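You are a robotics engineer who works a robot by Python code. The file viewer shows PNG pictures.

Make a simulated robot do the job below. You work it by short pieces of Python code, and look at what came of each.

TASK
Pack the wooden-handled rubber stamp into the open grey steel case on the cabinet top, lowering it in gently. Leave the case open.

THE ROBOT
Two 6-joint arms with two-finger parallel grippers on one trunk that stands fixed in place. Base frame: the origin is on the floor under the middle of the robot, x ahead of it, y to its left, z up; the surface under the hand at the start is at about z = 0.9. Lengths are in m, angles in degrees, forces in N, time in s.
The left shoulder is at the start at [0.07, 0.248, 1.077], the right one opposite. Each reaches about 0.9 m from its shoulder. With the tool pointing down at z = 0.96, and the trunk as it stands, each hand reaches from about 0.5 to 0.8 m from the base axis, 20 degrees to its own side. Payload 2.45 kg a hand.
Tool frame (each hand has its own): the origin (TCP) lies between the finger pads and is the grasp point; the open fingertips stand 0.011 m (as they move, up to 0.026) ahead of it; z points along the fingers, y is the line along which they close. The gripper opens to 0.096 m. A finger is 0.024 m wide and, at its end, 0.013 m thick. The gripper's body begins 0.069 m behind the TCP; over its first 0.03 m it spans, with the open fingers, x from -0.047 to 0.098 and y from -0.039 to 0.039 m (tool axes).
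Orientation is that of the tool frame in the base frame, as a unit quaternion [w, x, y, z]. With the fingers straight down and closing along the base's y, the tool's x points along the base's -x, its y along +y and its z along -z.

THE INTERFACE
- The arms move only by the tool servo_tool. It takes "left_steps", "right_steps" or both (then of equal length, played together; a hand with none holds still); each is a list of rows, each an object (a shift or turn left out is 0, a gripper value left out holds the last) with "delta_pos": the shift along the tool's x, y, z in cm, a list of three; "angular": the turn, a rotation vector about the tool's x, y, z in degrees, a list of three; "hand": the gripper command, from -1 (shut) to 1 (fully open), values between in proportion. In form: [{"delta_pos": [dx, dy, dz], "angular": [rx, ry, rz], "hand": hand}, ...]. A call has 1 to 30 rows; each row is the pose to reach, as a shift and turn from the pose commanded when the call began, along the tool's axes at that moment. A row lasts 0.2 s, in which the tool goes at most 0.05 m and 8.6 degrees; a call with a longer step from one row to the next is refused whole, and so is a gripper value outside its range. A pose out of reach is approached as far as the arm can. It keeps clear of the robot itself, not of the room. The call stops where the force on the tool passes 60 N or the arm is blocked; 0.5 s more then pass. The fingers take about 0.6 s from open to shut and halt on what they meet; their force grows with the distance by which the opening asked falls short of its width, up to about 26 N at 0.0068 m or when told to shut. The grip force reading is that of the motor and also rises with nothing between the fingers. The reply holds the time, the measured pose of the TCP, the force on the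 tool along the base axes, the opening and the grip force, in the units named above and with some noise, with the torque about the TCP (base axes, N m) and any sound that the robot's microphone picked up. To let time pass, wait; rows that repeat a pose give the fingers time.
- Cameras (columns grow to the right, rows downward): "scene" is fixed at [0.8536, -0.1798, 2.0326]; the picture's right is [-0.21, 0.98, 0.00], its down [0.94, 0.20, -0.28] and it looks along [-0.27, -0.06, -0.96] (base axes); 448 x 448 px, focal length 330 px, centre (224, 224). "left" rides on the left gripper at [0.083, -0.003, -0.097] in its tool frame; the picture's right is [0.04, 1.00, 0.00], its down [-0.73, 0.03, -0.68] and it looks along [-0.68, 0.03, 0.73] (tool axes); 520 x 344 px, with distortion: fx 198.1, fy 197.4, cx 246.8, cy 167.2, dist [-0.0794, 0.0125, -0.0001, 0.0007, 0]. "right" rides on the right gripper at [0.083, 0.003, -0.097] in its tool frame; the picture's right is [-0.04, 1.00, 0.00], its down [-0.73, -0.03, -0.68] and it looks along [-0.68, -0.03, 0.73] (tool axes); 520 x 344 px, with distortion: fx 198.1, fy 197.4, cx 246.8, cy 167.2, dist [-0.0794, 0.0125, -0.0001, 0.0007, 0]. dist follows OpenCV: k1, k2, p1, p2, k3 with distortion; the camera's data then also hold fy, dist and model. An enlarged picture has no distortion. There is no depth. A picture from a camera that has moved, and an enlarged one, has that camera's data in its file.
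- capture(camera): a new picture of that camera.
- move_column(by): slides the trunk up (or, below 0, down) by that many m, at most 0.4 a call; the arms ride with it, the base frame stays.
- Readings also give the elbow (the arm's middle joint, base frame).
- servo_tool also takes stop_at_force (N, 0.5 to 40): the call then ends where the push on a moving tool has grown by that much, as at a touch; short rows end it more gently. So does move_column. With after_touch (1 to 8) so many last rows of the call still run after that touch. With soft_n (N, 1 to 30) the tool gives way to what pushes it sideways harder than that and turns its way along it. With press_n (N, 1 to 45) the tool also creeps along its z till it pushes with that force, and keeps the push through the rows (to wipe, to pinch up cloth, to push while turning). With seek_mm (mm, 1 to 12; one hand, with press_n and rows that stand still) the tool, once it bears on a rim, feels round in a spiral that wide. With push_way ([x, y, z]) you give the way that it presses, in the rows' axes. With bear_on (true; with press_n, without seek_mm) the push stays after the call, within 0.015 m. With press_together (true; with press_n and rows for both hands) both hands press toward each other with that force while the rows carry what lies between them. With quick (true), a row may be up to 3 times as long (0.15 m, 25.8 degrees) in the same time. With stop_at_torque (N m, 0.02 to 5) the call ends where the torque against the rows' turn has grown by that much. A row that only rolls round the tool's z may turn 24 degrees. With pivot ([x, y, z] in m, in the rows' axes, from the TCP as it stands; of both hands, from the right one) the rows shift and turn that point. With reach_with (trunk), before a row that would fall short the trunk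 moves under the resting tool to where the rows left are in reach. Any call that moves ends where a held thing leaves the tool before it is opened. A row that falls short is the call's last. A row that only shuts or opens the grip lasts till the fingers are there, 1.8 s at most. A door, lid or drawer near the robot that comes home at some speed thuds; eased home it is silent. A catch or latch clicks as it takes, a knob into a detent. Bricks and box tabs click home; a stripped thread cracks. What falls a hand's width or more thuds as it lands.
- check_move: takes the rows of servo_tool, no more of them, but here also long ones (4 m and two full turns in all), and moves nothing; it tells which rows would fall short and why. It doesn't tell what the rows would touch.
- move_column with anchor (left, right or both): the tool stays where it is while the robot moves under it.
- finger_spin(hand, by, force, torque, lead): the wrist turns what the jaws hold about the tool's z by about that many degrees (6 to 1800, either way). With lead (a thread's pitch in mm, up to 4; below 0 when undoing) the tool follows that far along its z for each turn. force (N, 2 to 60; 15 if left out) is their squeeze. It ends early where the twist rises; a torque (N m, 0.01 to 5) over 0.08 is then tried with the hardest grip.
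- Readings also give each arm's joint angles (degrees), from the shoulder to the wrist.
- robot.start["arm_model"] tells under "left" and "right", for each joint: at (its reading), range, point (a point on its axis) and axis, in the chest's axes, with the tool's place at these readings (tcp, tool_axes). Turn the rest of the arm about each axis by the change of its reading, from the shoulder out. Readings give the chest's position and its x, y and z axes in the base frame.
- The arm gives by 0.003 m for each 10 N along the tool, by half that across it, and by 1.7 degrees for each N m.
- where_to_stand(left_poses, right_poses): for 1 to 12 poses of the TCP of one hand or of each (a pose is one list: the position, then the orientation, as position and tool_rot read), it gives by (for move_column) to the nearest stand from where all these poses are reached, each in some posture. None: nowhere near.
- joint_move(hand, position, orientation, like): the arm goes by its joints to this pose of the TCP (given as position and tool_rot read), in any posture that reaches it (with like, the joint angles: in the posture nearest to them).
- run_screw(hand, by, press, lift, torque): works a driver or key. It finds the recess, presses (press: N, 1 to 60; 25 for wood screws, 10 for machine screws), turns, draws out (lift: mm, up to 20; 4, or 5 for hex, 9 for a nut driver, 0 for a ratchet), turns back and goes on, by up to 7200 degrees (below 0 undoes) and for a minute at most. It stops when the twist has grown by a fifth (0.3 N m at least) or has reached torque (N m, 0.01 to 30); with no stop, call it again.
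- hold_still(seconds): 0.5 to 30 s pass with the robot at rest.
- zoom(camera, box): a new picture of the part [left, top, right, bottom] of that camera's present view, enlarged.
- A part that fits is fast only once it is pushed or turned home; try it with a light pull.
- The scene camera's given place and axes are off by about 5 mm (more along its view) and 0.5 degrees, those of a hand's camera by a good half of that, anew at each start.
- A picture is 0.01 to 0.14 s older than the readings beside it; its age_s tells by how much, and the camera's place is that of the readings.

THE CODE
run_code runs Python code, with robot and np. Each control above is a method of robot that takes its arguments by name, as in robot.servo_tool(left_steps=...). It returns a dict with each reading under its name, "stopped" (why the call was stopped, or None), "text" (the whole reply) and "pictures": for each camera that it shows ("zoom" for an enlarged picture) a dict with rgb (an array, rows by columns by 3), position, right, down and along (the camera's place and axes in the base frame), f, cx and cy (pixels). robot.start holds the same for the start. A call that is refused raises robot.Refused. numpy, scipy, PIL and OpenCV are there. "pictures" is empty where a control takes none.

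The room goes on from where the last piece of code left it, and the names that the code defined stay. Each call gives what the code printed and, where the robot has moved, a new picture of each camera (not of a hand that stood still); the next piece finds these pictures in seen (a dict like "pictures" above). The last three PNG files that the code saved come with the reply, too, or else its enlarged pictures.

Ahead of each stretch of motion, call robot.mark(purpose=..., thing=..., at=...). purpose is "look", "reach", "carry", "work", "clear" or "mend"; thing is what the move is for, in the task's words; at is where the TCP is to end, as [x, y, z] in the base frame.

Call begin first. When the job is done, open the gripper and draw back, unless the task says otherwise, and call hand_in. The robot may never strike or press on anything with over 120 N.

Request:
begin()

```text
The code runs in /workdir/runs/start0.
clock: 0.0
left_position: [0.6807, 0.2484, 1.1889]
left_tool_rot: [-0.001, 0.0, 1.0, 0.0]
left_contact_force: [-0.5, -0.2, -0.3]
left_moment: [-0.04, 0.01, -0.01]
left_width: 0.096
left_grasp_force: 0.1
left_joint angles: [128.3, 0.0, 0.0, 22.8, 0.0, -105.3, 0.0]
left_elbow: [0.3843, 0.2454, 1.2844]
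right_position: [0.5634, -0.248, 1.1896]
right_tool_rot: [-0.001, 0.0, 1.0, 0.001]
right_contact_force: [0.0, 0.4, -0.4]
right_moment: [0.01, 0.02, 0.0]
right_width: 0.0961
right_grasp_force: 0.1
right_joint angles: [157.0, 0.0, 0.0, 75.0, 0.0, -81.8, 0.0]
right_elbow: [0.2426, -0.2476, 1.4099]
trunk travel left (down, up): [-0.561, 0.279]
chest position: [0.0044, 0.0004, 1.0768]
chest axes: [[1.0, 0.0, -0.0043], [0.0, 1.0, 0.0], [0.0043, 0.0, 1.0]]
at 0 s; pictures: scene, right, left
```

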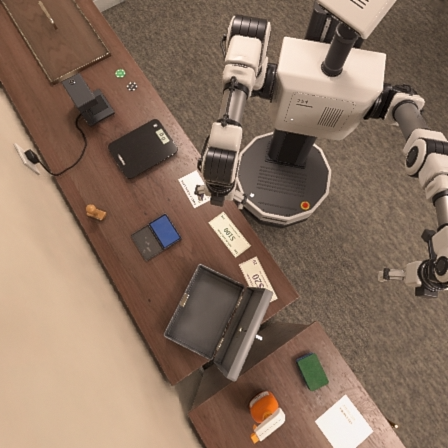

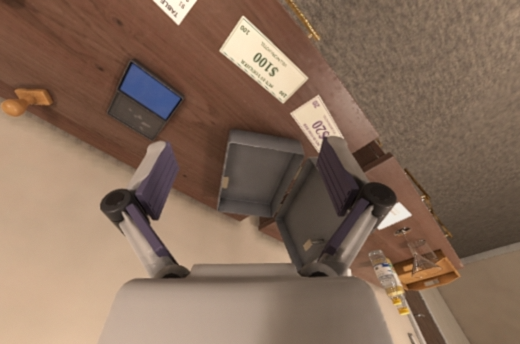

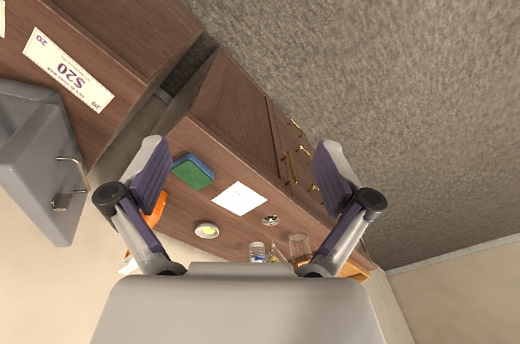

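```python
from PIL import Image
import pickle
def save(p,name,scale=1):
    im=Image.fromarray(p['rgb'])
    if scale!=1: im=im.resize((int(im.width*scale),int(im.height*scale)),Image.LANCZOS)
    im.save(name)
def info(p):
    return {k:(np.round(v,4).tolist() if k!='rgb' and not isinstance(v,str) else (v if isinstance(v,str) else v.shape)) for k,v in p.items()}
print(robot.start.keys())
for c,p in robot.start['pictures'].items(): print(c,info(p))
z1=robot.zoom(camera='scene',box=[60,175,135,250])['pictures']['zoom']
z2=robot.zoom(camera='scene',box=[150,245,290,385])['pictures']['zoom']
z3=robot.zoom(camera='right',box=[0,60,90,140])['pictures']['zoom']
for z in (z1,z2,z3): print(info(z))
save(z1,'z1.png',1);save(z2,'z2.png');save(z3,'z3.png')
print(robot.start['arm_model'])
```

```text
dict_keys(['stopped', 'text', 'clock', 'left_position', 'left_tool_rot', 'left_contact_force', 'left_moment', 'left_width', 'left_grasp_force', 'left_joint angles', 'left_elbow', 'right_position', 'right_tool_rot', 'right_contact_force', 'right_moment', 'right_width', 'right_grasp_force', 'right_joint angles', 'right_elbow', 'trunk travel left (down, up)', 'chest position', 'chest axes', 'pictures', 'arm_model'])
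scene {'position': [0.8536, -0.1798, 2.0326], 'right': [-0.206, 0.9785, 0.0], 'down': [0.9408, 0.1981, -0.275], 'along': [-0.2691, -0.0567, -0.9615], 'f': 330.1, 'cx': 224.0, 'cy': 224.0, 'age_s': 0.117, 'rgb': (448, 448, 3)}
right {'position': [0.4814, -0.2459, 1.2858], 'right': [0.0398, 0.9992, 0.0003], 'down': [0.7341, -0.0294, 0.6784], 'along': [0.6778, -0.0268, -0.7347], 'f': 198.1, 'cx': 246.8, 'cy': 167.2, 'fy': 197.4, 'dist': [-0.0794, 0.0125, -0.0001, 0.0007, 0.0], 'model': 'radial', 'age_s': 0.037, 'rgb': (344, 520, 3)}
left {'position': [0.6, 0.2452, 1.2858], 'right': [-0.0394, 0.9992, -0.0012], 'down': [0.7342, 0.0297, 0.6783], 'along': [0.6779, 0.0258, -0.7347], 'f': 198.1, 'cx': 246.8, 'cy': 167.2, 'fy': 197.4, 'dist': [-0.0794, 0.0125, -0.0001, 0.0007, 0.0], 'model': 'radial', 'age_s': 0.048, 'rgb': (344, 520, 3)}
{'position': [0.8536, -0.1798, 2.0326], 'right': [-0.206, 0.9785, 0.0], 'down': [0.9408, 0.1981, -0.275], 'along': [-0.2691, -0.0567, -0.9615], 'f': 1972.1, 'cx': 979.6, 'cy': 292.7, 'age_s': 0.117, 'rgb': (448, 448, 3)}
{'position': [0.8536, -0.1798, 2.0326], 'right': [-0.206, 0.9785, 0.0], 'down': [0.9408, 0.1981, -0.275], 'along': [-0.2691, -0.0567, -0.9615], 'f': 1056.5, 'cx': 236.8, 'cy': -67.2, 'age_s': 0.117, 'rgb': (448, 448, 3)}
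{'position': [0.4814, -0.2459, 1.2858], 'right': [0.0398, 0.9992, 0.0003], 'down': [0.7341, -0.0294, 0.6784], 'along': [0.6778, -0.0268, -0.7347], 'f': 734.4, 'cx': 1087.3, 'cy': 453.1, 'age_s': 0.037, 'rgb': (347, 520, 3)}
{'left': {'at': [128.3, 0.01, 0.0, 22.85, 0.0, -105.28, 0.0], 'range': [[-66.0, 170.0], [-23.0, 147.0], [0.0, 0.0], [2.0, 144.0], [-164.0, 164.0], [-115.0, 115.0], [-172.0, 172.0]], 'point': [[0.0654, 0.1759, 0.0005], [0.0654, 0.2482, 0.0005], [0.1536, 0.2483, 0.0708], [0.3786, 0.2483, 0.2105], [0.4661, 0.2483, 0.2672], [0.6698, 0.2483, 0.3245], [0.6702, 0.2483, 0.2695]], 'axis': [[0.0, -1.0, 0.0], [-0.6231, 0.0, 0.7821], [0.0, 0.0, 0.0], [-0.0001, 1.0, -0.0001], [-0.9627, -0.0001, -0.2706], [0.0001, -1.0, 0.0], [-0.0072, 0.0, 1.0]], 'slides': [False, False, False, False, False, False, False], 'tcp': [0.6713, 0.2483, 0.1179], 'tool_axes': [[-1.0, 0.0, -0.0072], [0.0, 1.0, 0.0], [0.0072, 0.0, -1.0]]}, 'right': {'at': [157.0, 0.0, 0.0, 74.98, -0.01, -81.83, 0.0], 'range': [[-66.0, 170.0], [-23.0, 147.0], [0.0, 0.0], [2.0, 144.0], [-164.0, 164.0], [-115.0, 115.0], [-172.0, 172.0]], 'point': [[0.0654, -0.1759, 0.0005], [0.0654, -0.2482, 0.0005], [0.109, -0.2482, 0.1045], [0.2393, -0.2482, 0.3351], [0.3422, -0.2483, 0.3524], [0.5519, -0.2483, 0.3239], [0.5523, -0.2483, 0.2689]], 'axis': [[0.0, -1.0, 0.0], [0.9222, 0.0, -0.3868], [0.0, 0.0, 0.0], [0.0, 1.0, 0.0001], [0.9909, 0.0, -0.1347], [0.0, -1.0, 0.0], [0.0076, 0.0, -1.0]], 'slides': [False, False, False, False, False, False, False], 'tcp': [0.5534, -0.2483, 0.1173], 'tool_axes': [[-1.0, 0.0, -0.0076], [0.0, 1.0, 0.0], [0.0076, 0.0, -1.0]]}}
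at 0 s; pictures: z1.png, z2.png, z3.png
```

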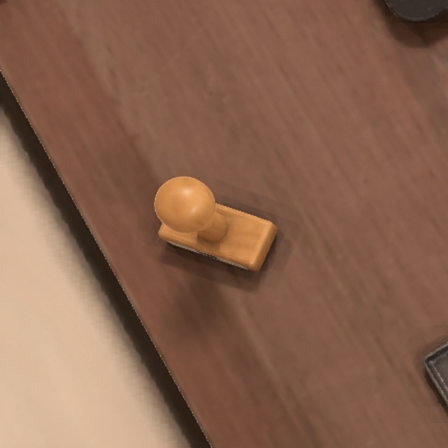

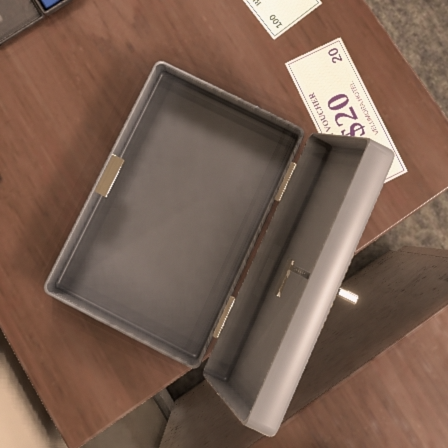

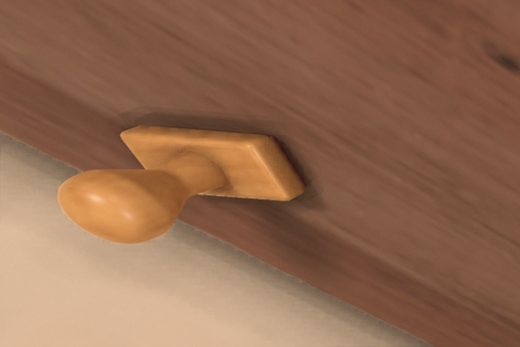

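```python
import cv2
def ray(p,u,v):
    if 'dist' in p:
        K=np.array([[p['f'],0,p['cx']],[0,p.get('fy',p['f']),p['cy']],[0,0,1]])
        x,y=cv2.undistortPoints(np.array([[[u,v]]],float),K,np.array(p['dist']))[0,0]
    else:
        x=(u-p['cx'])/p['f'];y=(v-p['cy'])/p.get('fy',p['f'])
    d=np.array(p['along'])+x*np.array(p['right'])+y*np.array(p['down'])
    return np.array(p['position']),d/np.linalg.norm(d)
def onz(p,u,v,z):
    o,d=ray(p,u,v);return o+d*(z-o[2])/d[2]
def tri(*obs):
    A=np.zeros((3,3));b=np.zeros(3);rs=[]
    for p,u,v in obs:
        o,d=ray(p,u,v);M=np.eye(3)-np.outer(d,d);A+=M;b+=M@o;rs.append((o,M))
    X=np.linalg.solve(A,b)
    return X,[float(np.linalg.norm(M@(X-o))) for o,M in rs]
def proj(p,X):
    v=np.array(X)-np.array(p['position'])
    c=np.array([v@np.array(p['right']),v@np.array(p['down']),v@np.array(p['along'])])
    if 'dist' in p:
        K=np.array([[p['f'],0,p['cx']],[0,p.get('fy',p['f']),p['cy']],[0,0,1]])
        return cv2.projectPoints(c.reshape(1,1,3),np.zeros(3),np.zeros(3),K,np.array(p['dist']))[0][0,0]
    return np.array([p['cx']+p['f']*c[0]/c[2],p['cy']+p['f']*c[1]/c[2]])
np.set_printoptions(precision=4,suppress=True)
print('knob',tri((z1,185,204),(z3,118,205)))
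print('c1',tri((z1,274,227),(z3,256,141)))
print('c2',tri((z1,255,266),(z3,289,197)))
z4=robot.zoom(camera='right',box=[205,115,335,245])['pictures']['zoom']
z5=robot.zoom(camera='right',box=[100,0,320,150])['pictures']['zoom']
z6=robot.zoom(camera='scene',box=[120,160,260,300])['pictures']['zoom']
save(z4,'z4.png',1.5);save(z5,'z5.png',1.5);save(z6,'z6.png',1.5)
```

```text
knob (array([ 0.6023, -0.6912,  0.9688]), [0.005550892204659684, 0.005550892204659821])
c1 (array([ 0.5929, -0.6586,  0.9215]), [0.004730846699478588, 0.00473084669947853])
c2 (array([ 0.6192, -0.6602,  0.9254]), [0.004977842854778807, 0.004977842854778749])
at 0 s; pictures: z4.png, z5.png, z6.png
```

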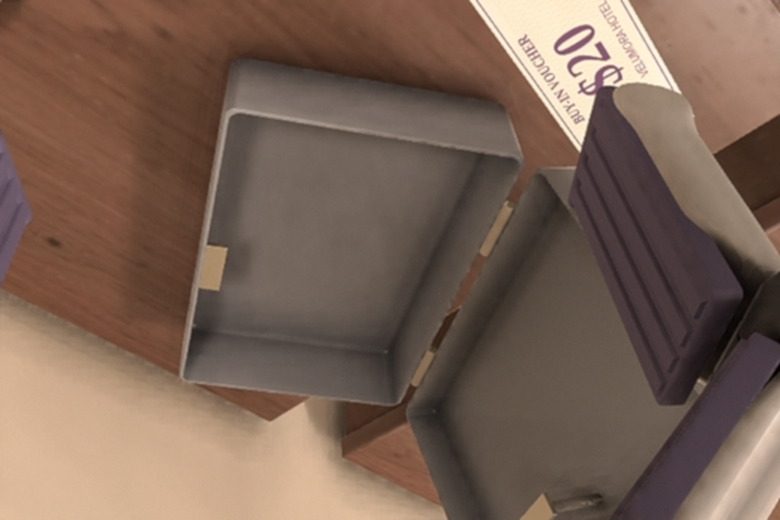

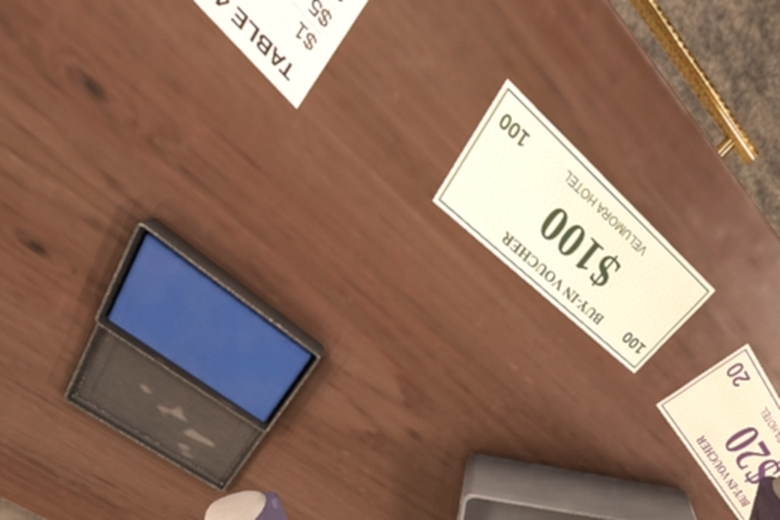

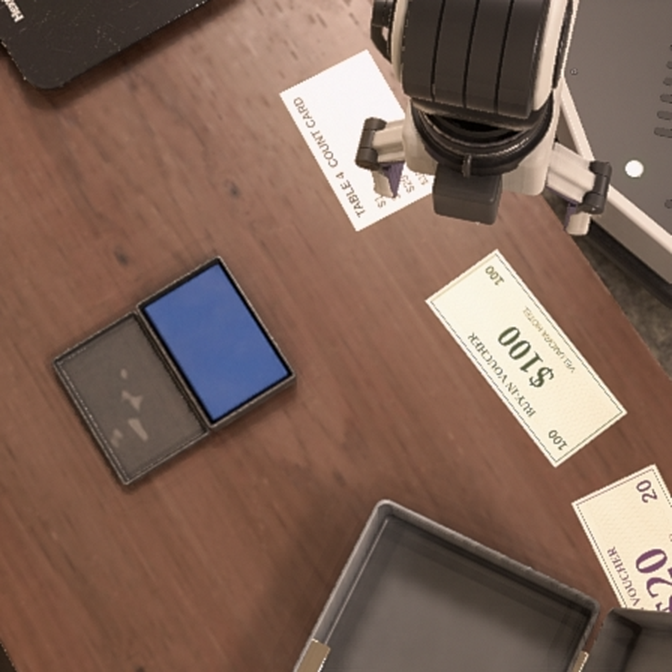

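```python
s=1.5
pairs=[((497,250),(507,79)),((426,301),(433,202)),((557,465),(635,373)),((627,412),(715,291)),((573,503),(657,405)),((654,465),(748,344)),((357,230),(297,108))]
for a,b in pairs:
    print(tri((z6,a[0]/s,a[1]/s),(z5,b[0]/s,b[1]/s)), onz(z6,a[0]/s,a[1]/s,.9),onz(z5,b[0]/s,b[1]/s,.9))
print('case rim')
for a,b in [((160,62),(229,110)),((304,130),(523,160)),((198,366),(402,404)),((45,290),(181,379))]:
    print(tri((z2,*a),(z4,b[0]/s,b[1]/s)))
print('lid',tri((z2,315,134),(z4,541/s,170/s)),tri((z2,205,369),(z4,409/s,412/s)))
zl=robot.zoom(camera='left',box=[0,60,140,260])['pictures']['zoom']
save(zl,'zl.png',1.5)
save(robot.start['pictures']['scene'],'sc.png',2.2)
```

```text
(array([ 0.5049, -0.2537,  0.9371]), [0.0011790956332525394, 0.0011790956332526008]) [ 0.4932 -0.2574  0.9   ] [ 0.5072 -0.2532  0.9   ]
(array([ 0.5519, -0.295 ,  0.9313]), [0.0024786272252674234, 0.002478627225267274]) [ 0.5431 -0.3009  0.9   ] [ 0.5582 -0.2967  0.9   ]
(array([ 0.649 , -0.1816,  0.926 ]), [0.00037784769780119096, 0.0003778476978011727]) [ 0.6441 -0.1813  0.9   ] [ 0.6612 -0.1774  0.9   ]
(array([ 0.6019, -0.1408,  0.9273]), [0.000975383684108463, 0.0009753836841084405]) [ 0.5952 -0.139   0.9   ] [ 0.6114 -0.1338  0.9   ]
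(array([ 0.6726, -0.1652,  0.9229]), [0.00026661232572276154, 0.00026661232572272267]) [ 0.6688 -0.1646  0.9   ] [ 0.6847 -0.1604  0.9   ]
(array([ 0.6346, -0.1148,  0.9231]), [0.0008143465126393903, 0.000814346512639377]) [ 0.6296 -0.1127  0.9   ] [ 0.6447 -0.1072  0.9   ]
(array([ 0.5106, -0.3549,  0.9302]), [0.004358152319646859, 0.004358152319646839]) [ 0.4995 -0.3639  0.9   ] [ 0.5144 -0.3594  0.9   ]
case rim
(array([ 0.7051, -0.2894,  0.9698]), [0.0009927345648288323, 0.0009927345648287854])
(array([ 0.7421, -0.136 ,  0.9711]), [0.0008410774578322164, 0.0008410774578321666])
(array([ 0.9766, -0.1893,  0.9664]), [0.0018457160479408178, 0.001845716047940785])
(array([ 0.9412, -0.348 ,  0.9644]), [0.001301829130962038, 0.001301829130962105])
lid (array([ 0.7447, -0.1261,  0.9762]), [0.0021056771961083555, 0.002105677196108397]) (array([ 0.9773, -0.1835,  0.9727]), [0.0005823620363632769, 0.0005823620363632764])
at 0 s; pictures: zl.png, sc.png
```

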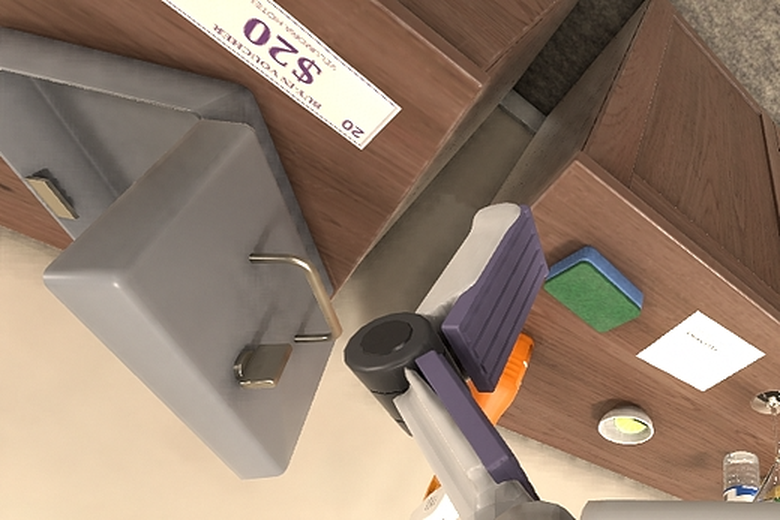

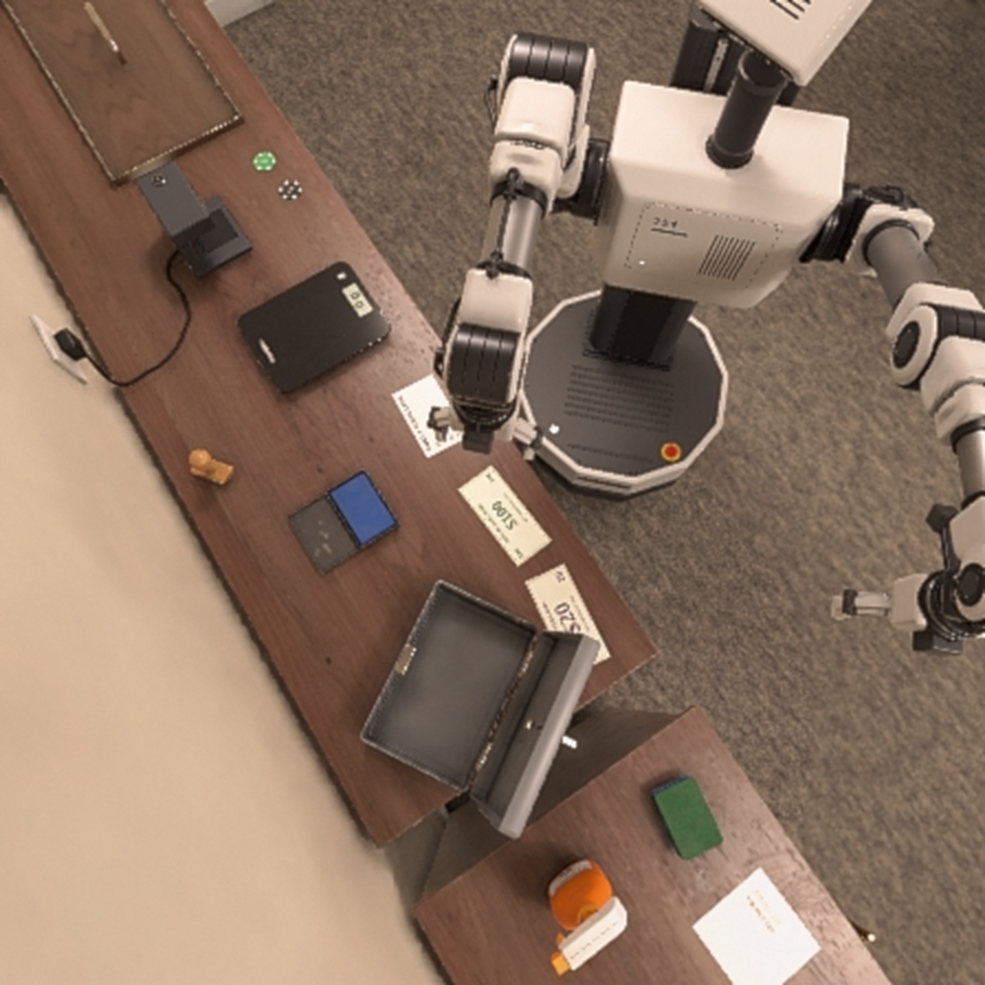

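```python
sc=robot.start['pictures']['scene']; r0=robot.start['pictures']['right']; l0=robot.start['pictures']['left']
z7=robot.zoom(camera='scene',box=[0,120,150,270])['pictures']['zoom']
z8=robot.zoom(camera='scene',box=[130,320,258,448])['pictures']['zoom']
z9=robot.zoom(camera='scene',box=[220,240,310,330])['pictures']['zoom']
save(z7,'z7.png',2);save(z8,'z8.png',2);save(z9,'z9.png',2)
for z in (0.9,0.92):
    print(z,[onz(sc,u/2.2,v/2.2,z) for u,v in [(0,186),(378,847),(656,656),(207,0)]])
```

```text
0.9 [array([ 0.1478, -1.2575,  0.9   ]), array([ 1.0834, -0.2984,  0.9   ]), array([0.7385, 0.0501, 0.9   ]), array([-0.3543, -1.022 ,  0.9   ])]
0.92 [array([ 0.1603, -1.2385,  0.92  ]), array([ 1.0794, -0.2963,  0.92  ]), array([0.7406, 0.046 , 0.92  ]), array([-0.333 , -1.0071,  0.92  ])]
at 0 s; pictures: z7.png, z8.png, z9.png
```

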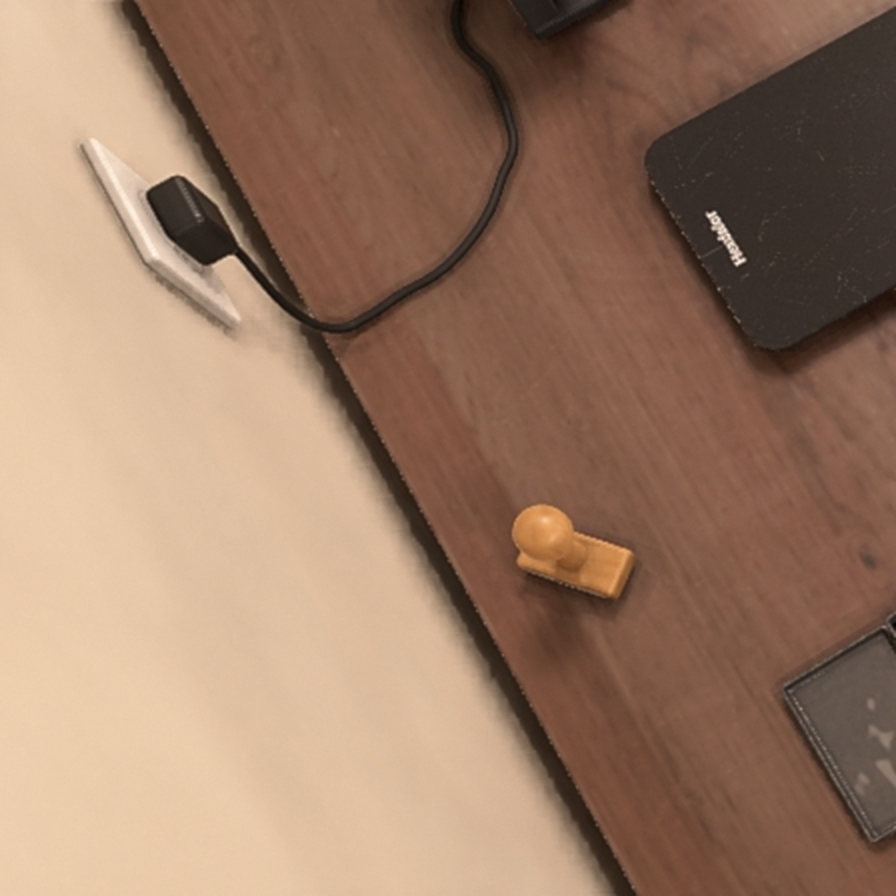

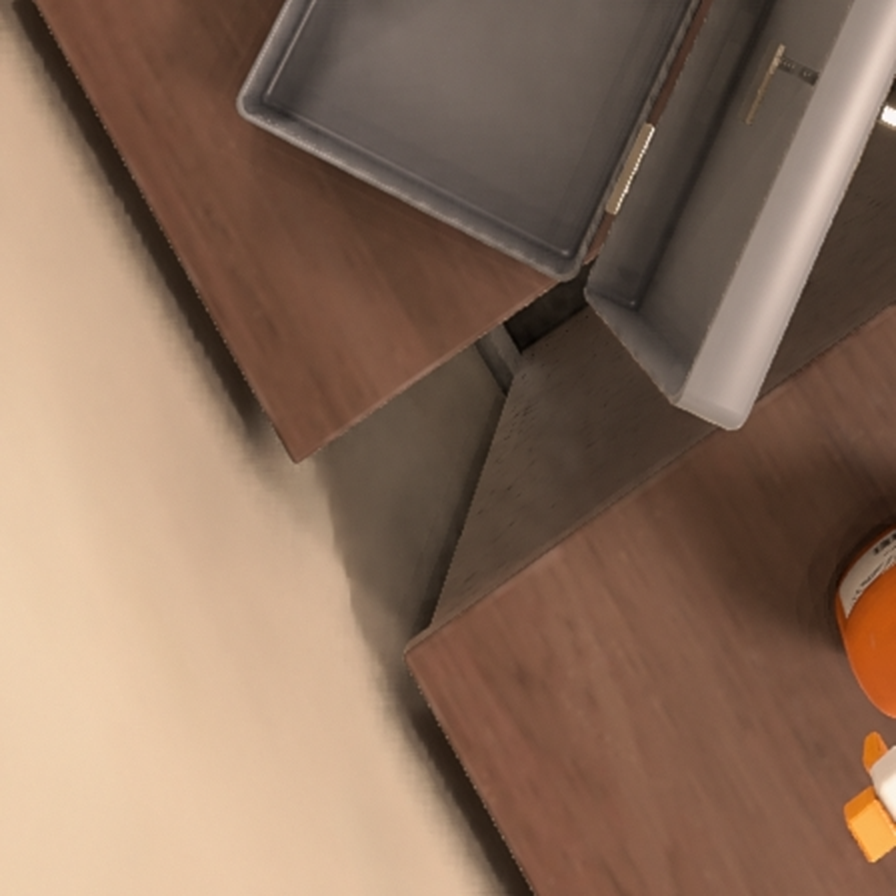

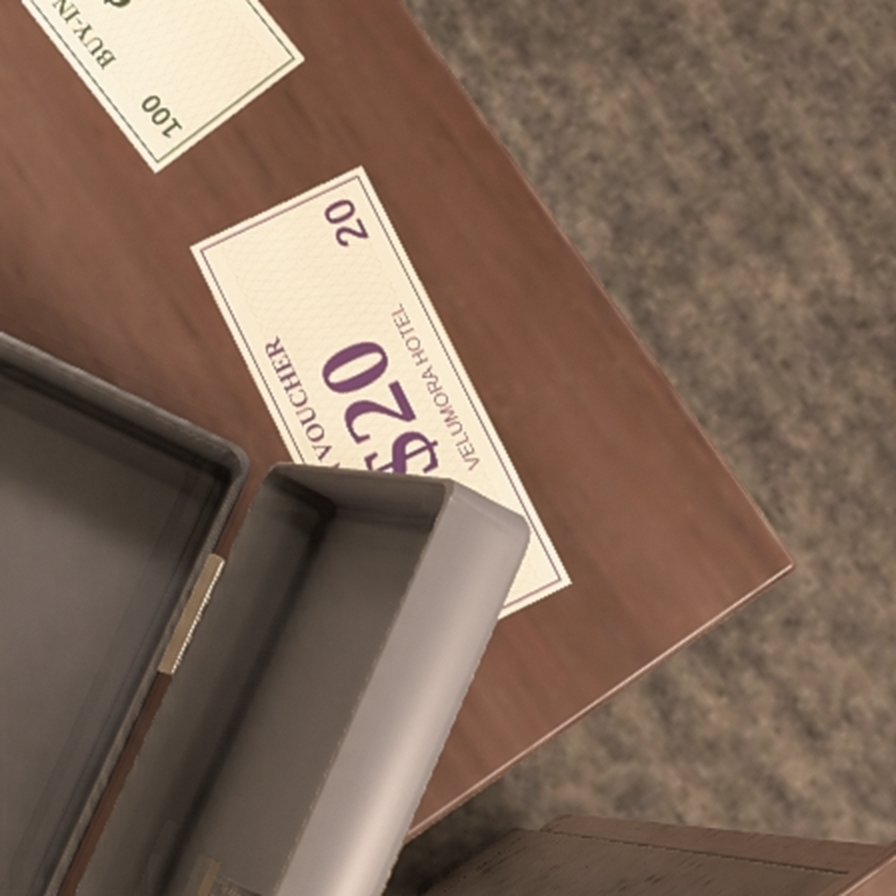

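```python
za=robot.zoom(camera='left',box=[0,0,210,139])['pictures']['zoom']
zb=robot.zoom(camera='right',box=[270,80,420,230])['pictures']['zoom']
save(za,'za.png',2);save(zb,'zb.png',2); save(z3,'z3.png',2)
```

```text
at 0 s; pictures: za.png, zb.png, z3.png
```

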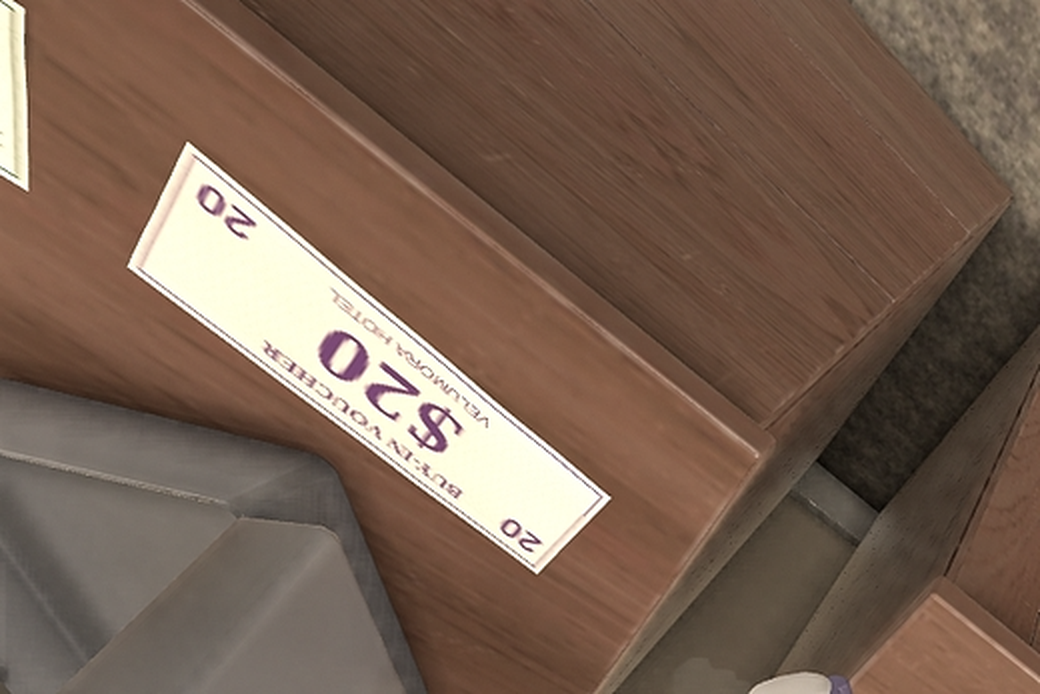

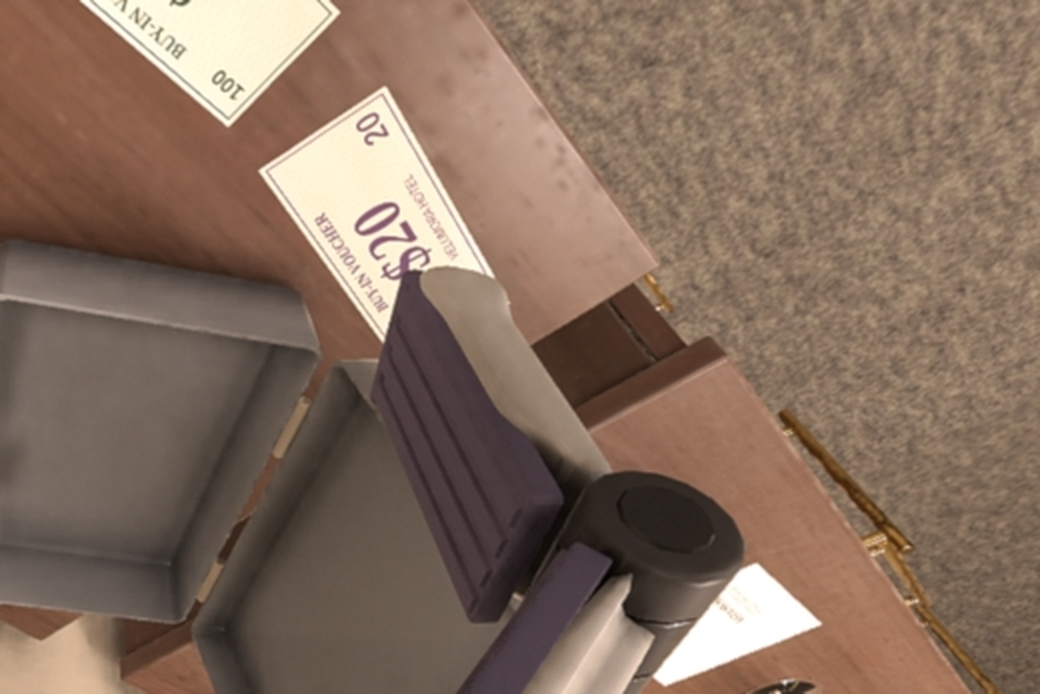

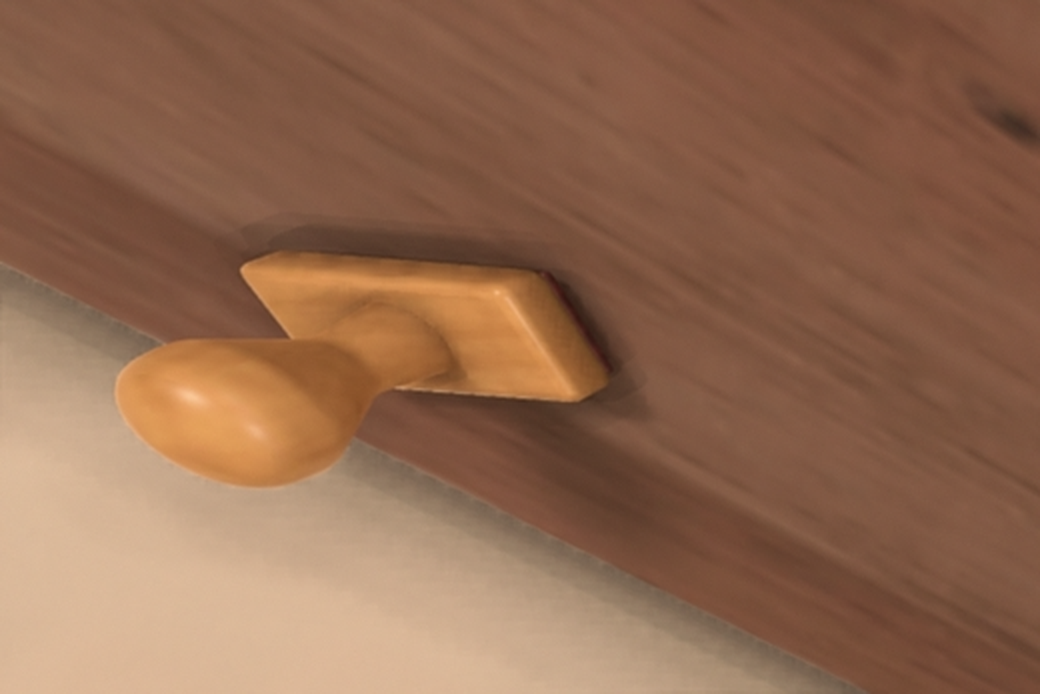

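```python
from scipy.optimize import least_squares
from scipy.spatial.transform import Rotation as Rot
def corr(p,c):
    # c: offset in camera axes (3), rotation in camera axes (3)
    B=np.array([p['right'],p['down'],p['along']]).T
    U,_,Vt=np.linalg.svd(B);B=U@Vt
    B2=B@Rot.from_rotvec(c[3:6]).as_matrix()
    q=dict(p);q['position']=np.array(p['position'])+B@c[:3];q['right'],q['down'],q['along']=B2.T
    return q
# obs: (cam, pic, u, v)
S,R_,L='s','r','l'
pts={
 'v1':(True,[(S,z6,497/1.5,250/1.5),(R_,z5,507/1.5,79/1.5)]),
 'v2':(True,[(S,z6,426/1.5,301/1.5),(R_,z5,433/1.5,202/1.5)]),
 'v3':(True,[(S,z9,156/2,172/2),(R_,zb,229/2,126/2),(L,za,28/2,190/2)]),
 'v4':(True,[(S,z9,304/2,59/2),(R_,zb,340/2,12/2)]),
 'w1':(True,[(S,z9,191/2,247/2),(R_,zb,259/2,171/2),(L,za,128/2,266/2)]),
 'w2':(True,[(S,z9,362/2,166/2),(R_,zb,386/2,86/2),(L,za,188/2,142/2)]),
 'w3':(True,[(S,z9,571/2,583/2),(L,za,610/2,497/2)]),
 't1':(True,[(S,z6,357/1.5,230/1.5),(R_,z5,297/1.5,108/1.5)]),
 'cc':(True,[(S,z9,792/2,566/2),(R_,zb,658/2,264/2),(L,za,760/2,456/2)]),
 'cb':(True,[(S,z8,297/2,461/2),(R_,zb,41/2,639/2)]),
 'k1':(True,[(S,z6,233/1.5,188/1.5),(R_,z5,90/1.5,84/1.5)]),
 'k2':(True,[(S,z6,122/1.5,257/1.5),(R_,z5,33/1.5,244/1.5)]),
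 'knob':(False,[(S,z1,185,204),(R_,z3,118,205)]),
 's1':(False,[(S,z1,271,226),(R_,z3,503/2,291/2)]),
 's2':(False,[(S,z1,251,264),(R_,z3,574/2,398/2)]),
 'r1':(False,[(S,z2,160,63),(R_,z4,229/1.5,111/1.5)]),
 'r2':(False,[(S,z2,303,130),(R_,z4,521/1.5,159/1.5),(L,za,232/2,503/2)]),
 'r3':(False,[(S,z2,198,365),(R_,z4,401/1.5,403/1.5)]),
 'r4':(False,[(S,z2,46,290),(R_,z4,182/1.5,378/1.5)]),
 'f3':(False,[(S,z8,566/2,256/2),(R_,z4,387/1.5,351/1.5)]),
}
def bundle(pts,verbose=True):
    names=list(pts)
    X0=[tri(*[(p,u,v) for _,p,u,v in pts[n][1]])[0] for n in names]
    x0=np.concatenate([np.zeros(18),[0.91],np.ravel(X0)])
    idx={'s':0,'r':6,'l':12}
    sig=np.array([.004,.004,.008]+[np.radians(.4)]*3+([.0025]*3+[np.radians(.25)]*3)*2)
    def res(x):
        r=list(x[:18]/sig)
        for i,n in enumerate(names):
            X=x[19+3*i:22+3*i]
            if pts[n][0]: r.append((X[2]-x[18])/0.0005)
            for c,p,u,v in pts[n][1]:
                q=corr(p,x[idx[c]:idx[c]+6])
                f0=330 if c=='s' else 198
                r+=list((proj(q,X)-[u,v])*f0/p['f']/(0.3 if pts[n][0] else 0.6))
        return np.array(r)
    o=least_squares(res,x0,x_scale=0.01)
    cov=np.linalg.inv(o.jac.T@o.jac);sd=np.sqrt(np.diag(cov))
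    x=o.x
    out={n:x[19+3*i:22+3*i] for i,n in enumerate(names)}
    if verbose:
        print('cost',o.cost,'n',len(o.fun),'h',x[18],sd[18]);print((x[:18]/sig).round(2))
        for i,n in enumerate(names): print(n,out[n],sd[19+3*i:22+3*i])
    return x[:18],x[18],out
C,H,P=bundle(pts)
```

```text
cost 8.64644062959179 n 120 h 0.9066783222151285 0.0035253258966723333
[-0.04  0.4   0.17 -1.21  0.36  0.08  0.03  0.02 -0.76 -0.2   0.68 -0.24
 -0.08 -0.1   0.52 -0.48  0.32  0.66]
v1 [ 0.5061 -0.2523  0.9066] [0.0021 0.0025 0.0036]
v2 [ 0.5564 -0.295   0.9067] [0.0021 0.0027 0.0036]
v3 [ 0.6576 -0.1774  0.9067] [0.0022 0.0023 0.0036]
v4 [ 0.6081 -0.1345  0.9067] [0.0021 0.0021 0.0036]
w1 [ 0.6807 -0.1607  0.9068] [0.0023 0.0022 0.0035]
w2 [ 0.6412 -0.1082  0.907 ] [0.0021 0.0021 0.0035]
w3 [ 0.7646 -0.0152  0.9068] [0.0026 0.0021 0.0036]
t1 [ 0.5133 -0.357   0.9067] [0.0022 0.003  0.0036]
cc [0.7438 0.0578 0.9062] [0.0025 0.0021 0.0036]
cb [ 1.0936 -0.2913  0.9066] [0.0044 0.0032 0.0036]
k1 [ 0.5004 -0.4549  0.9067] [0.0023 0.0036 0.0036]
k2 [ 0.5687 -0.5231  0.9066] [0.0024 0.0041 0.0035]
knob [ 0.6072 -0.6893  0.966 ] [0.0028 0.0055 0.0039]
s1 [ 0.5983 -0.6578  0.9212] [0.0028 0.0055 0.0045]
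s2 [ 0.6247 -0.6607  0.922 ] [0.0028 0.0055 0.0044]
r1 [ 0.7142 -0.2884  0.9582] [0.0028 0.0028 0.0043]
r2 [ 0.7512 -0.1314  0.9578] [0.0025 0.0023 0.0034]
r3 [ 0.986  -0.186   0.9607] [0.004  0.0028 0.0042]
r4 [ 0.9505 -0.3457  0.9582] [0.0038 0.0034 0.0042]
f3 [ 0.9855 -0.1917  0.9126] [0.0041 0.0029 0.0047]
at 0 s; pictures: none, as the robot has not moved
```

```python
from scipy.spatial.transform import Slerp
def Rq(q): return Rot.from_quat([q[1],q[2],q[3],q[0]])
def qR(R): x,y,z,w=R.as_quat(); return [w,x,y,z]
def ori(head,tilt):
    return Rot.from_euler('z',head,degrees=True)*Rot.from_euler('y',180-tilt,degrees=True)
def rows_for(poses,p0,R0,hands=None):
    out=[]
    for i,(p,R) in enumerate(poses):
        r={'delta_pos':(R0.inv().apply(np.array(p)-p0)*100).tolist(),'angular':np.degrees((R0.inv()*R).as_rotvec()).tolist()}
        if hands is not None and hands[i] is not None: r['hand']=float(hands[i])
        out.append(r)
    return out
def cur(st): return np.array(st['right_position']),Rq(st['right_tool_rot'])
st=robot.start
p0,R0=cur(st)
Rg=ori(-40,25); print(Rg.as_matrix())
knob=P['knob'].copy()
pre=knob-0.10*Rg.apply([0,0,1])
Rp=ori(-13.4,25)
near=(P['r1']+P['r2'])/2; ax=((P['r3']+P['r4'])/2-near); ax[2]=0; ax/=np.linalg.norm(ax)
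place=near+0.085*ax+0.004*np.array([ax[1],-ax[0],0]); place[2]=0.969
print(pre,place)
way=[(pre,Rg),(knob,Rg),(knob+[-0.01,0.01,0.10],Rg),(place+[0,0,0.10],Rp),(place,Rp),(place-0.1*Rp.apply([0,0,1])+[0,0,0.03],Rp)]
print(robot.check_move(right_steps=rows_for(way,p0,R0))['text'])
# lid
cs=corr(z9,C[:6]);cl=corr(zl,C[12:18]);ca=corr(za,C[12:18])
print('lid hinge end',tri((cs,272/2,466/2),(ca,240/2,519/2)))
print('lid free rim',tri((cs,447/2,481/2),(cl,45/1.5,277/1.5)))
print('lid free outer',tri((cs,524/2,522/2),(cl,117/1.5,283/1.5)))
```

```text
[[-0.6943  0.6428  0.3237]
 [ 0.5826  0.766  -0.2717]
 [-0.4226  0.     -0.9063]]
[ 0.5748 -0.6621  1.0566] [ 0.8145 -0.2334  0.969 ]
every row is in reach
lid hinge end (array([ 0.7532, -0.1228,  0.966 ]), [5.3560345223847687e-05, 5.356034522361033e-05])
lid free rim (array([ 0.7635, -0.0827,  1.1194]), [0.0016309720966974923, 0.0016309720966975567])
lid free outer (array([ 0.7703, -0.0592,  1.1148]), [0.002465307775043441, 0.0024653077750433805])
at 0 s; pictures: scene
```

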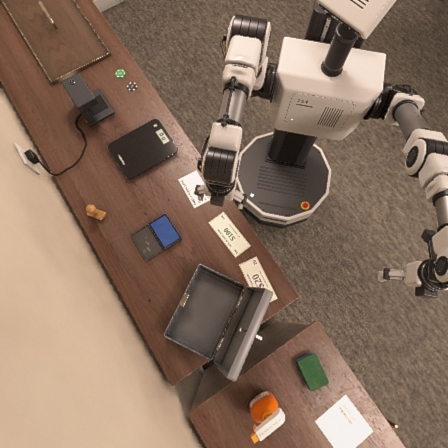

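```python
def ease(n):
    t=np.arange(1,n+1)/n
    return t*t*(3-2*t)
def line(pa,Ra,pb,Rb,n):
    s=ease(n); sl=Slerp([0,1],Rot.concatenate([Ra,Rb]))
    return [(pa+(pb-pa)*k,sl(min(k,1.0))) for k in s]
def stepmax(poses,p0,R0):
    ps=[(p0,R0)]+poses
    return max(np.linalg.norm(b[0]-a[0]) for a,b in zip(ps,ps[1:])),max(np.degrees((a[1].inv()*b[1]).magnitude()) for a,b in zip(ps,ps[1:]))
def hv(w): return w/0.096*2-1
poses=line(p0,R0,pre,Rg,15)
hands=[1+(hv(0.07)-1)*min(1,(i+1)/5) for i in range(15)]
print(stepmax(poses,p0,R0))
rows=rows_for(poses,p0,R0,hands)
ck=robot.check_move(right_steps=rows)['text'];print(ck)
if 'every row is in reach' in ck:
    robot.mark(purpose='reach',thing='wooden-handled rubber stamp',at=knob.tolist())
    st=robot.servo_tool(right_steps=rows);print(st['text'])
```

```text
(np.float64(0.04344374988484896), np.float64(4.690748107924087))
every row is in reach
clock: 4.2
left_position: [0.6809, 0.2478, 1.1884]
left_tool_rot: [-0.002, 0.0, 1.0, 0.001]
left_contact_force: [-0.2, 0.3, 0.5]
left_moment: [-0.01, 0.02, 0.02]
left_width: 0.096
left_grasp_force: 0.0
left_joint angles: [128.0, 0.1, 0.0, 22.2, 0.0, -105.7, -0.1]
left_elbow: [0.3858, 0.2468, 1.2863]
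right_position: [0.5737, -0.6614, 1.0564]
right_tool_rot: [0.202, 0.333, 0.918, -0.074]
right_contact_force: [0.0, 0.7, 0.9]
right_moment: [0.0, 0.01, -0.03]
right_width: 0.0699
right_grasp_force: 0.0
right_joint angles: [155.5, 46.7, 0.0, 74.6, -57.2, -54.9, 34.4]
right_elbow: [0.2044, -0.5209, 1.2991]
right joints allow a turn about the tool's z of: [130.0, -200.0]
trunk travel left (down, up): [-0.561, 0.279]
chest position: [0.0037, -0.0016, 1.0767]
chest axes: [[1.0, 0.0, -0.004], [0.0, 1.0, 0.0015], [0.004, -0.0015, 1.0]]
at 4 s; pictures: scene, right
```

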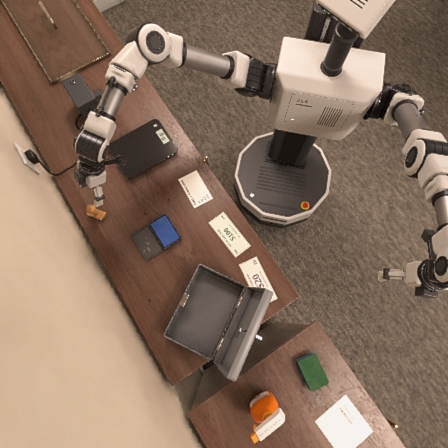

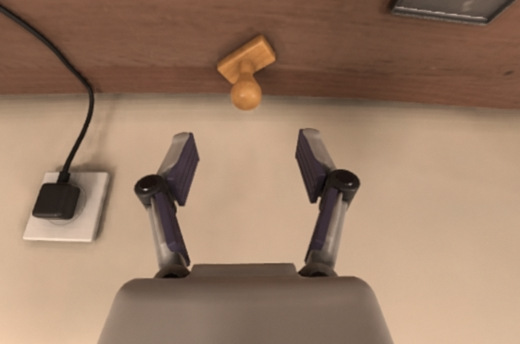

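```python
r1=seen['right']
zc=robot.zoom(camera='right',box=[186,25,316,125])['pictures']['zoom']
zd=robot.zoom(camera='scene',box=[50,150,140,240])['pictures']['zoom']
save(zc,'zc.png',2);save(zd,'zd.png',2)
print(info(zc))
print(proj(corr(zc,C[6:12]),knob)*2,proj(zc,knob)*2, proj(corr(zc,C[6:12]),P['s1'])*2,proj(corr(zc,C[6:12]),P['s2'])*2)
```

```text
{'position': [0.4883, -0.5856, 1.1095], 'right': [0.6685, 0.7435, 0.0174], 'down': [0.2717, -0.2659, 0.9249], 'along': [0.6923, -0.6136, -0.3797], 'f': 638.3, 'cx': 245.9, 'cy': 483.6, 'age_s': 0.037, 'rgb': (347, 520, 3)}
[487.4677 505.6052] [491.2407 502.8338] [597.4153 142.1759] [679.9596 270.5702]
at 4 s; pictures: zc.png, zd.png
```

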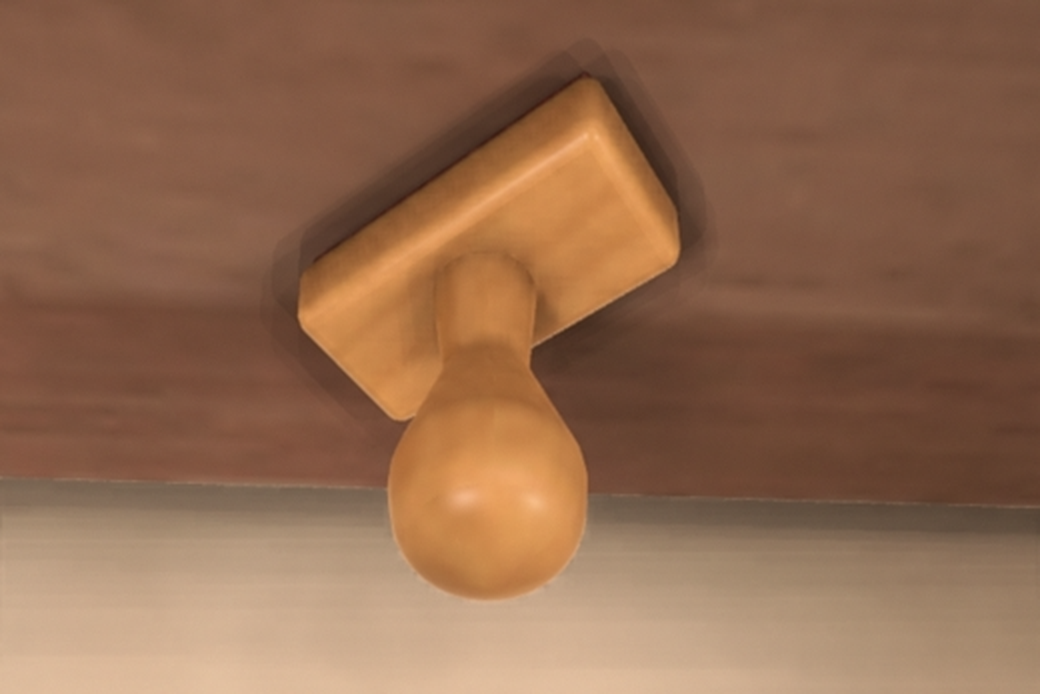

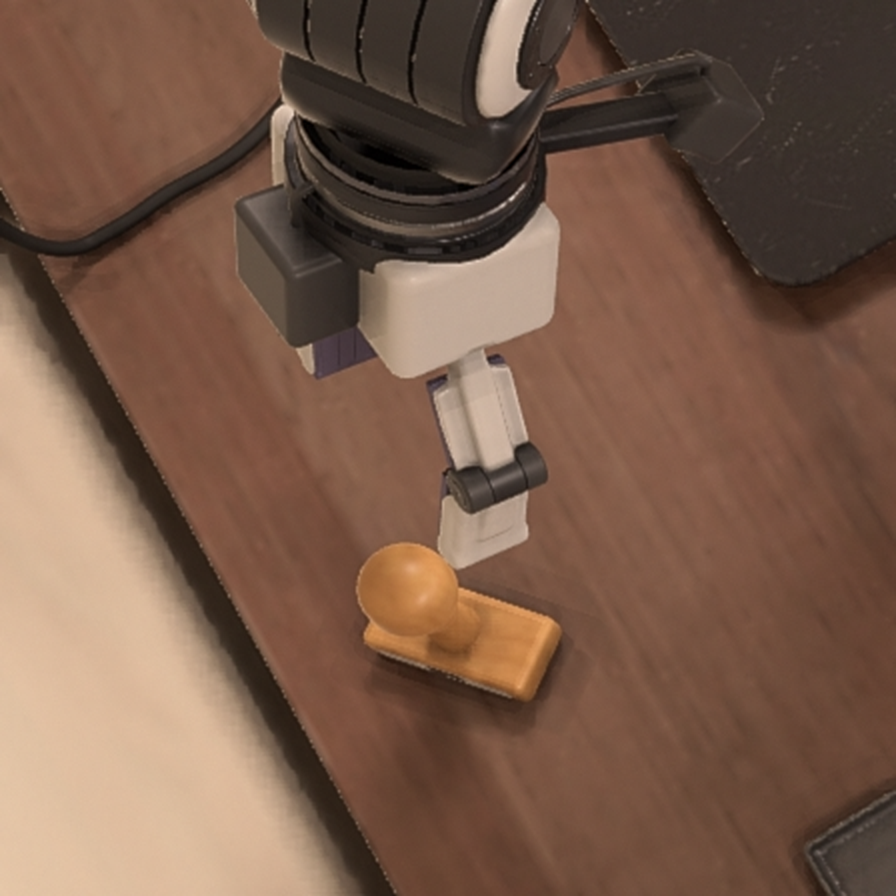

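```python
pts['knob']=(False,[(S,z1,185,204),(R_,z3,118,205),(R_,zc,487.5/2,496/2)])
pts['s1'][1].append((R_,zc,592/2,131/2)); pts['s2'][1].append((R_,zc,673/2,259/2))
C,H,P=bundle(pts,verbose=False)
print(H,P['knob'],P['s1'],P['s2'],[P[k] for k in ('r1','r2','r3','r4','f3')])
q=corr(zc,C[6:12]); d=(P['knob']-q['position'])@q['along']; print('diam',199/2/zc['f']*d)
p1,R1=cur(st); print('knob in tool',R1.inv().apply(P['knob']-p1))
# fingertip midline check in the hand picture
print(proj(corr(r1,C[6:12]),p1+R1.apply([0,0.035,0.018])),proj(corr(r1,C[6:12]),p1+R1.apply([0,-0.035,0.018])))
ze=robot.zoom(camera='right',box=[150,80,350,212])['pictures']['zoom']
im=cv2.resize(ze['rgb'],None,fx=2,fy=2,interpolation=cv2.INTER_CUBIC)
qq=corr(ze,C[6:12])
for sx in (-.012,.012):
  for sy in (-.035,.035):
    for sz in (0.0,0.018):
        u=proj(qq,p1+R1.apply([sx,sy,sz]))*2; cv2.circle(im,(int(u[0]),int(u[1])),3,(0,255,0),-1)
Image.fromarray(im).save('ze.png')
```

```text
0.9062850954068952 [ 0.6065 -0.6875  0.9654] [ 0.5978 -0.6573  0.9198] [ 0.6242 -0.6605  0.92  ] [array([ 0.714 , -0.2876,  0.9577]), array([ 0.7512, -0.1307,  0.9574]), array([ 0.9858, -0.1856,  0.9602]), array([ 0.9502, -0.3452,  0.9575]), array([ 0.9853, -0.1913,  0.9121])]
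diam 0.031242381072910875
knob in tool [0.0002 0.0011 0.1002]
[294.1475 140.5572] [196.057  143.9609]
at 4 s; pictures: ze.png
```

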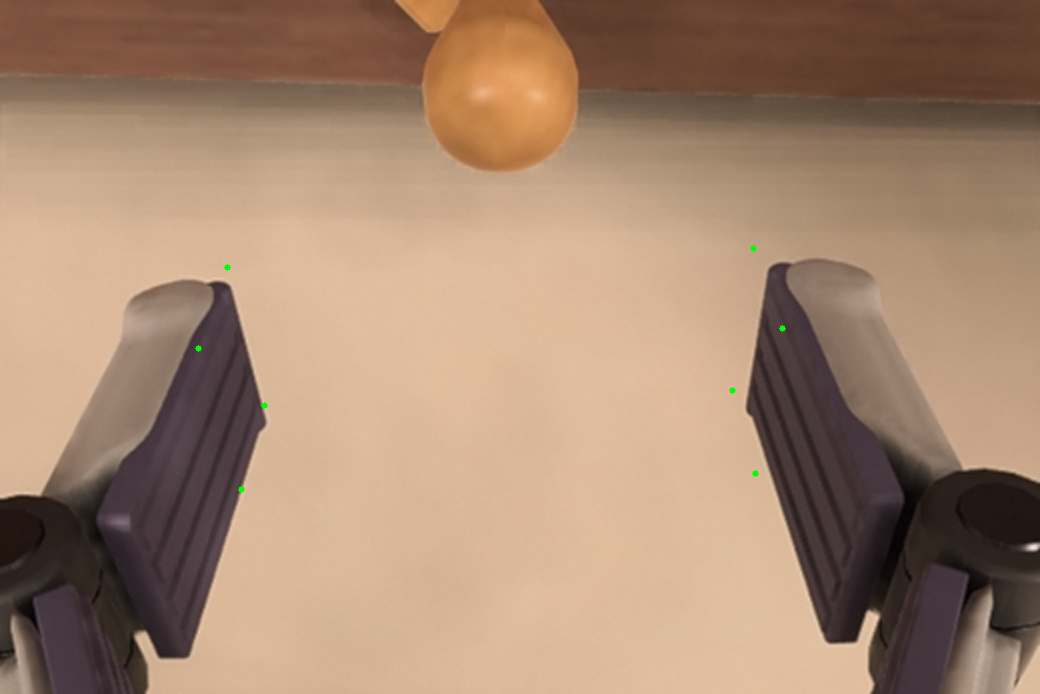

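```python
g=p1+R1.apply([0.0005,0.0003,0.1012])
poses=line(p1,R1,g,R1,6)+[(g,R1)]
hands=[None]*6+[-1]
robot.mark(purpose='reach',thing='wooden-handled rubber stamp',at=g.tolist())
st=robot.servo_tool(right_steps=rows_for(poses,p1,R1,hands));print(st['text'])
```

```text
clock: 6.5
left_position: [0.6809, 0.2477, 1.1885]
left_tool_rot: [-0.001, 0.0, 1.0, 0.001]
left_contact_force: [-0.5, -0.4, -0.2]
left_moment: [0.0, -0.03, -0.02]
left_width: 0.096
left_grasp_force: 0.0
left_joint angles: [128.0, 0.1, 0.0, 22.2, 0.0, -105.7, -0.1]
left_elbow: [0.3858, 0.2468, 1.2863]
right_position: [0.6068, -0.6886, 0.9657]
right_tool_rot: [0.204, 0.331, 0.918, -0.074]
right_contact_force: [-0.6, 0.0, -0.2]
right_moment: [0.05, 0.01, 0.0]
right_width: 0.0305
right_grasp_force: 25.6
right_joint angles: [140.4, 47.0, 0.0, 67.5, -51.1, -44.2, 29.8]
right_elbow: [0.2573, -0.5242, 1.2546]
right joints allow a turn about the tool's z of: [140.0, -200.0]
trunk travel left (down, up): [-0.561, 0.279]
chest position: [0.0038, -0.0017, 1.0767]
chest axes: [[1.0, 0.0, -0.0041], [0.0, 1.0, 0.0015], [0.0041, -0.0015, 1.0]]
at 6 s; pictures: scene, right
```

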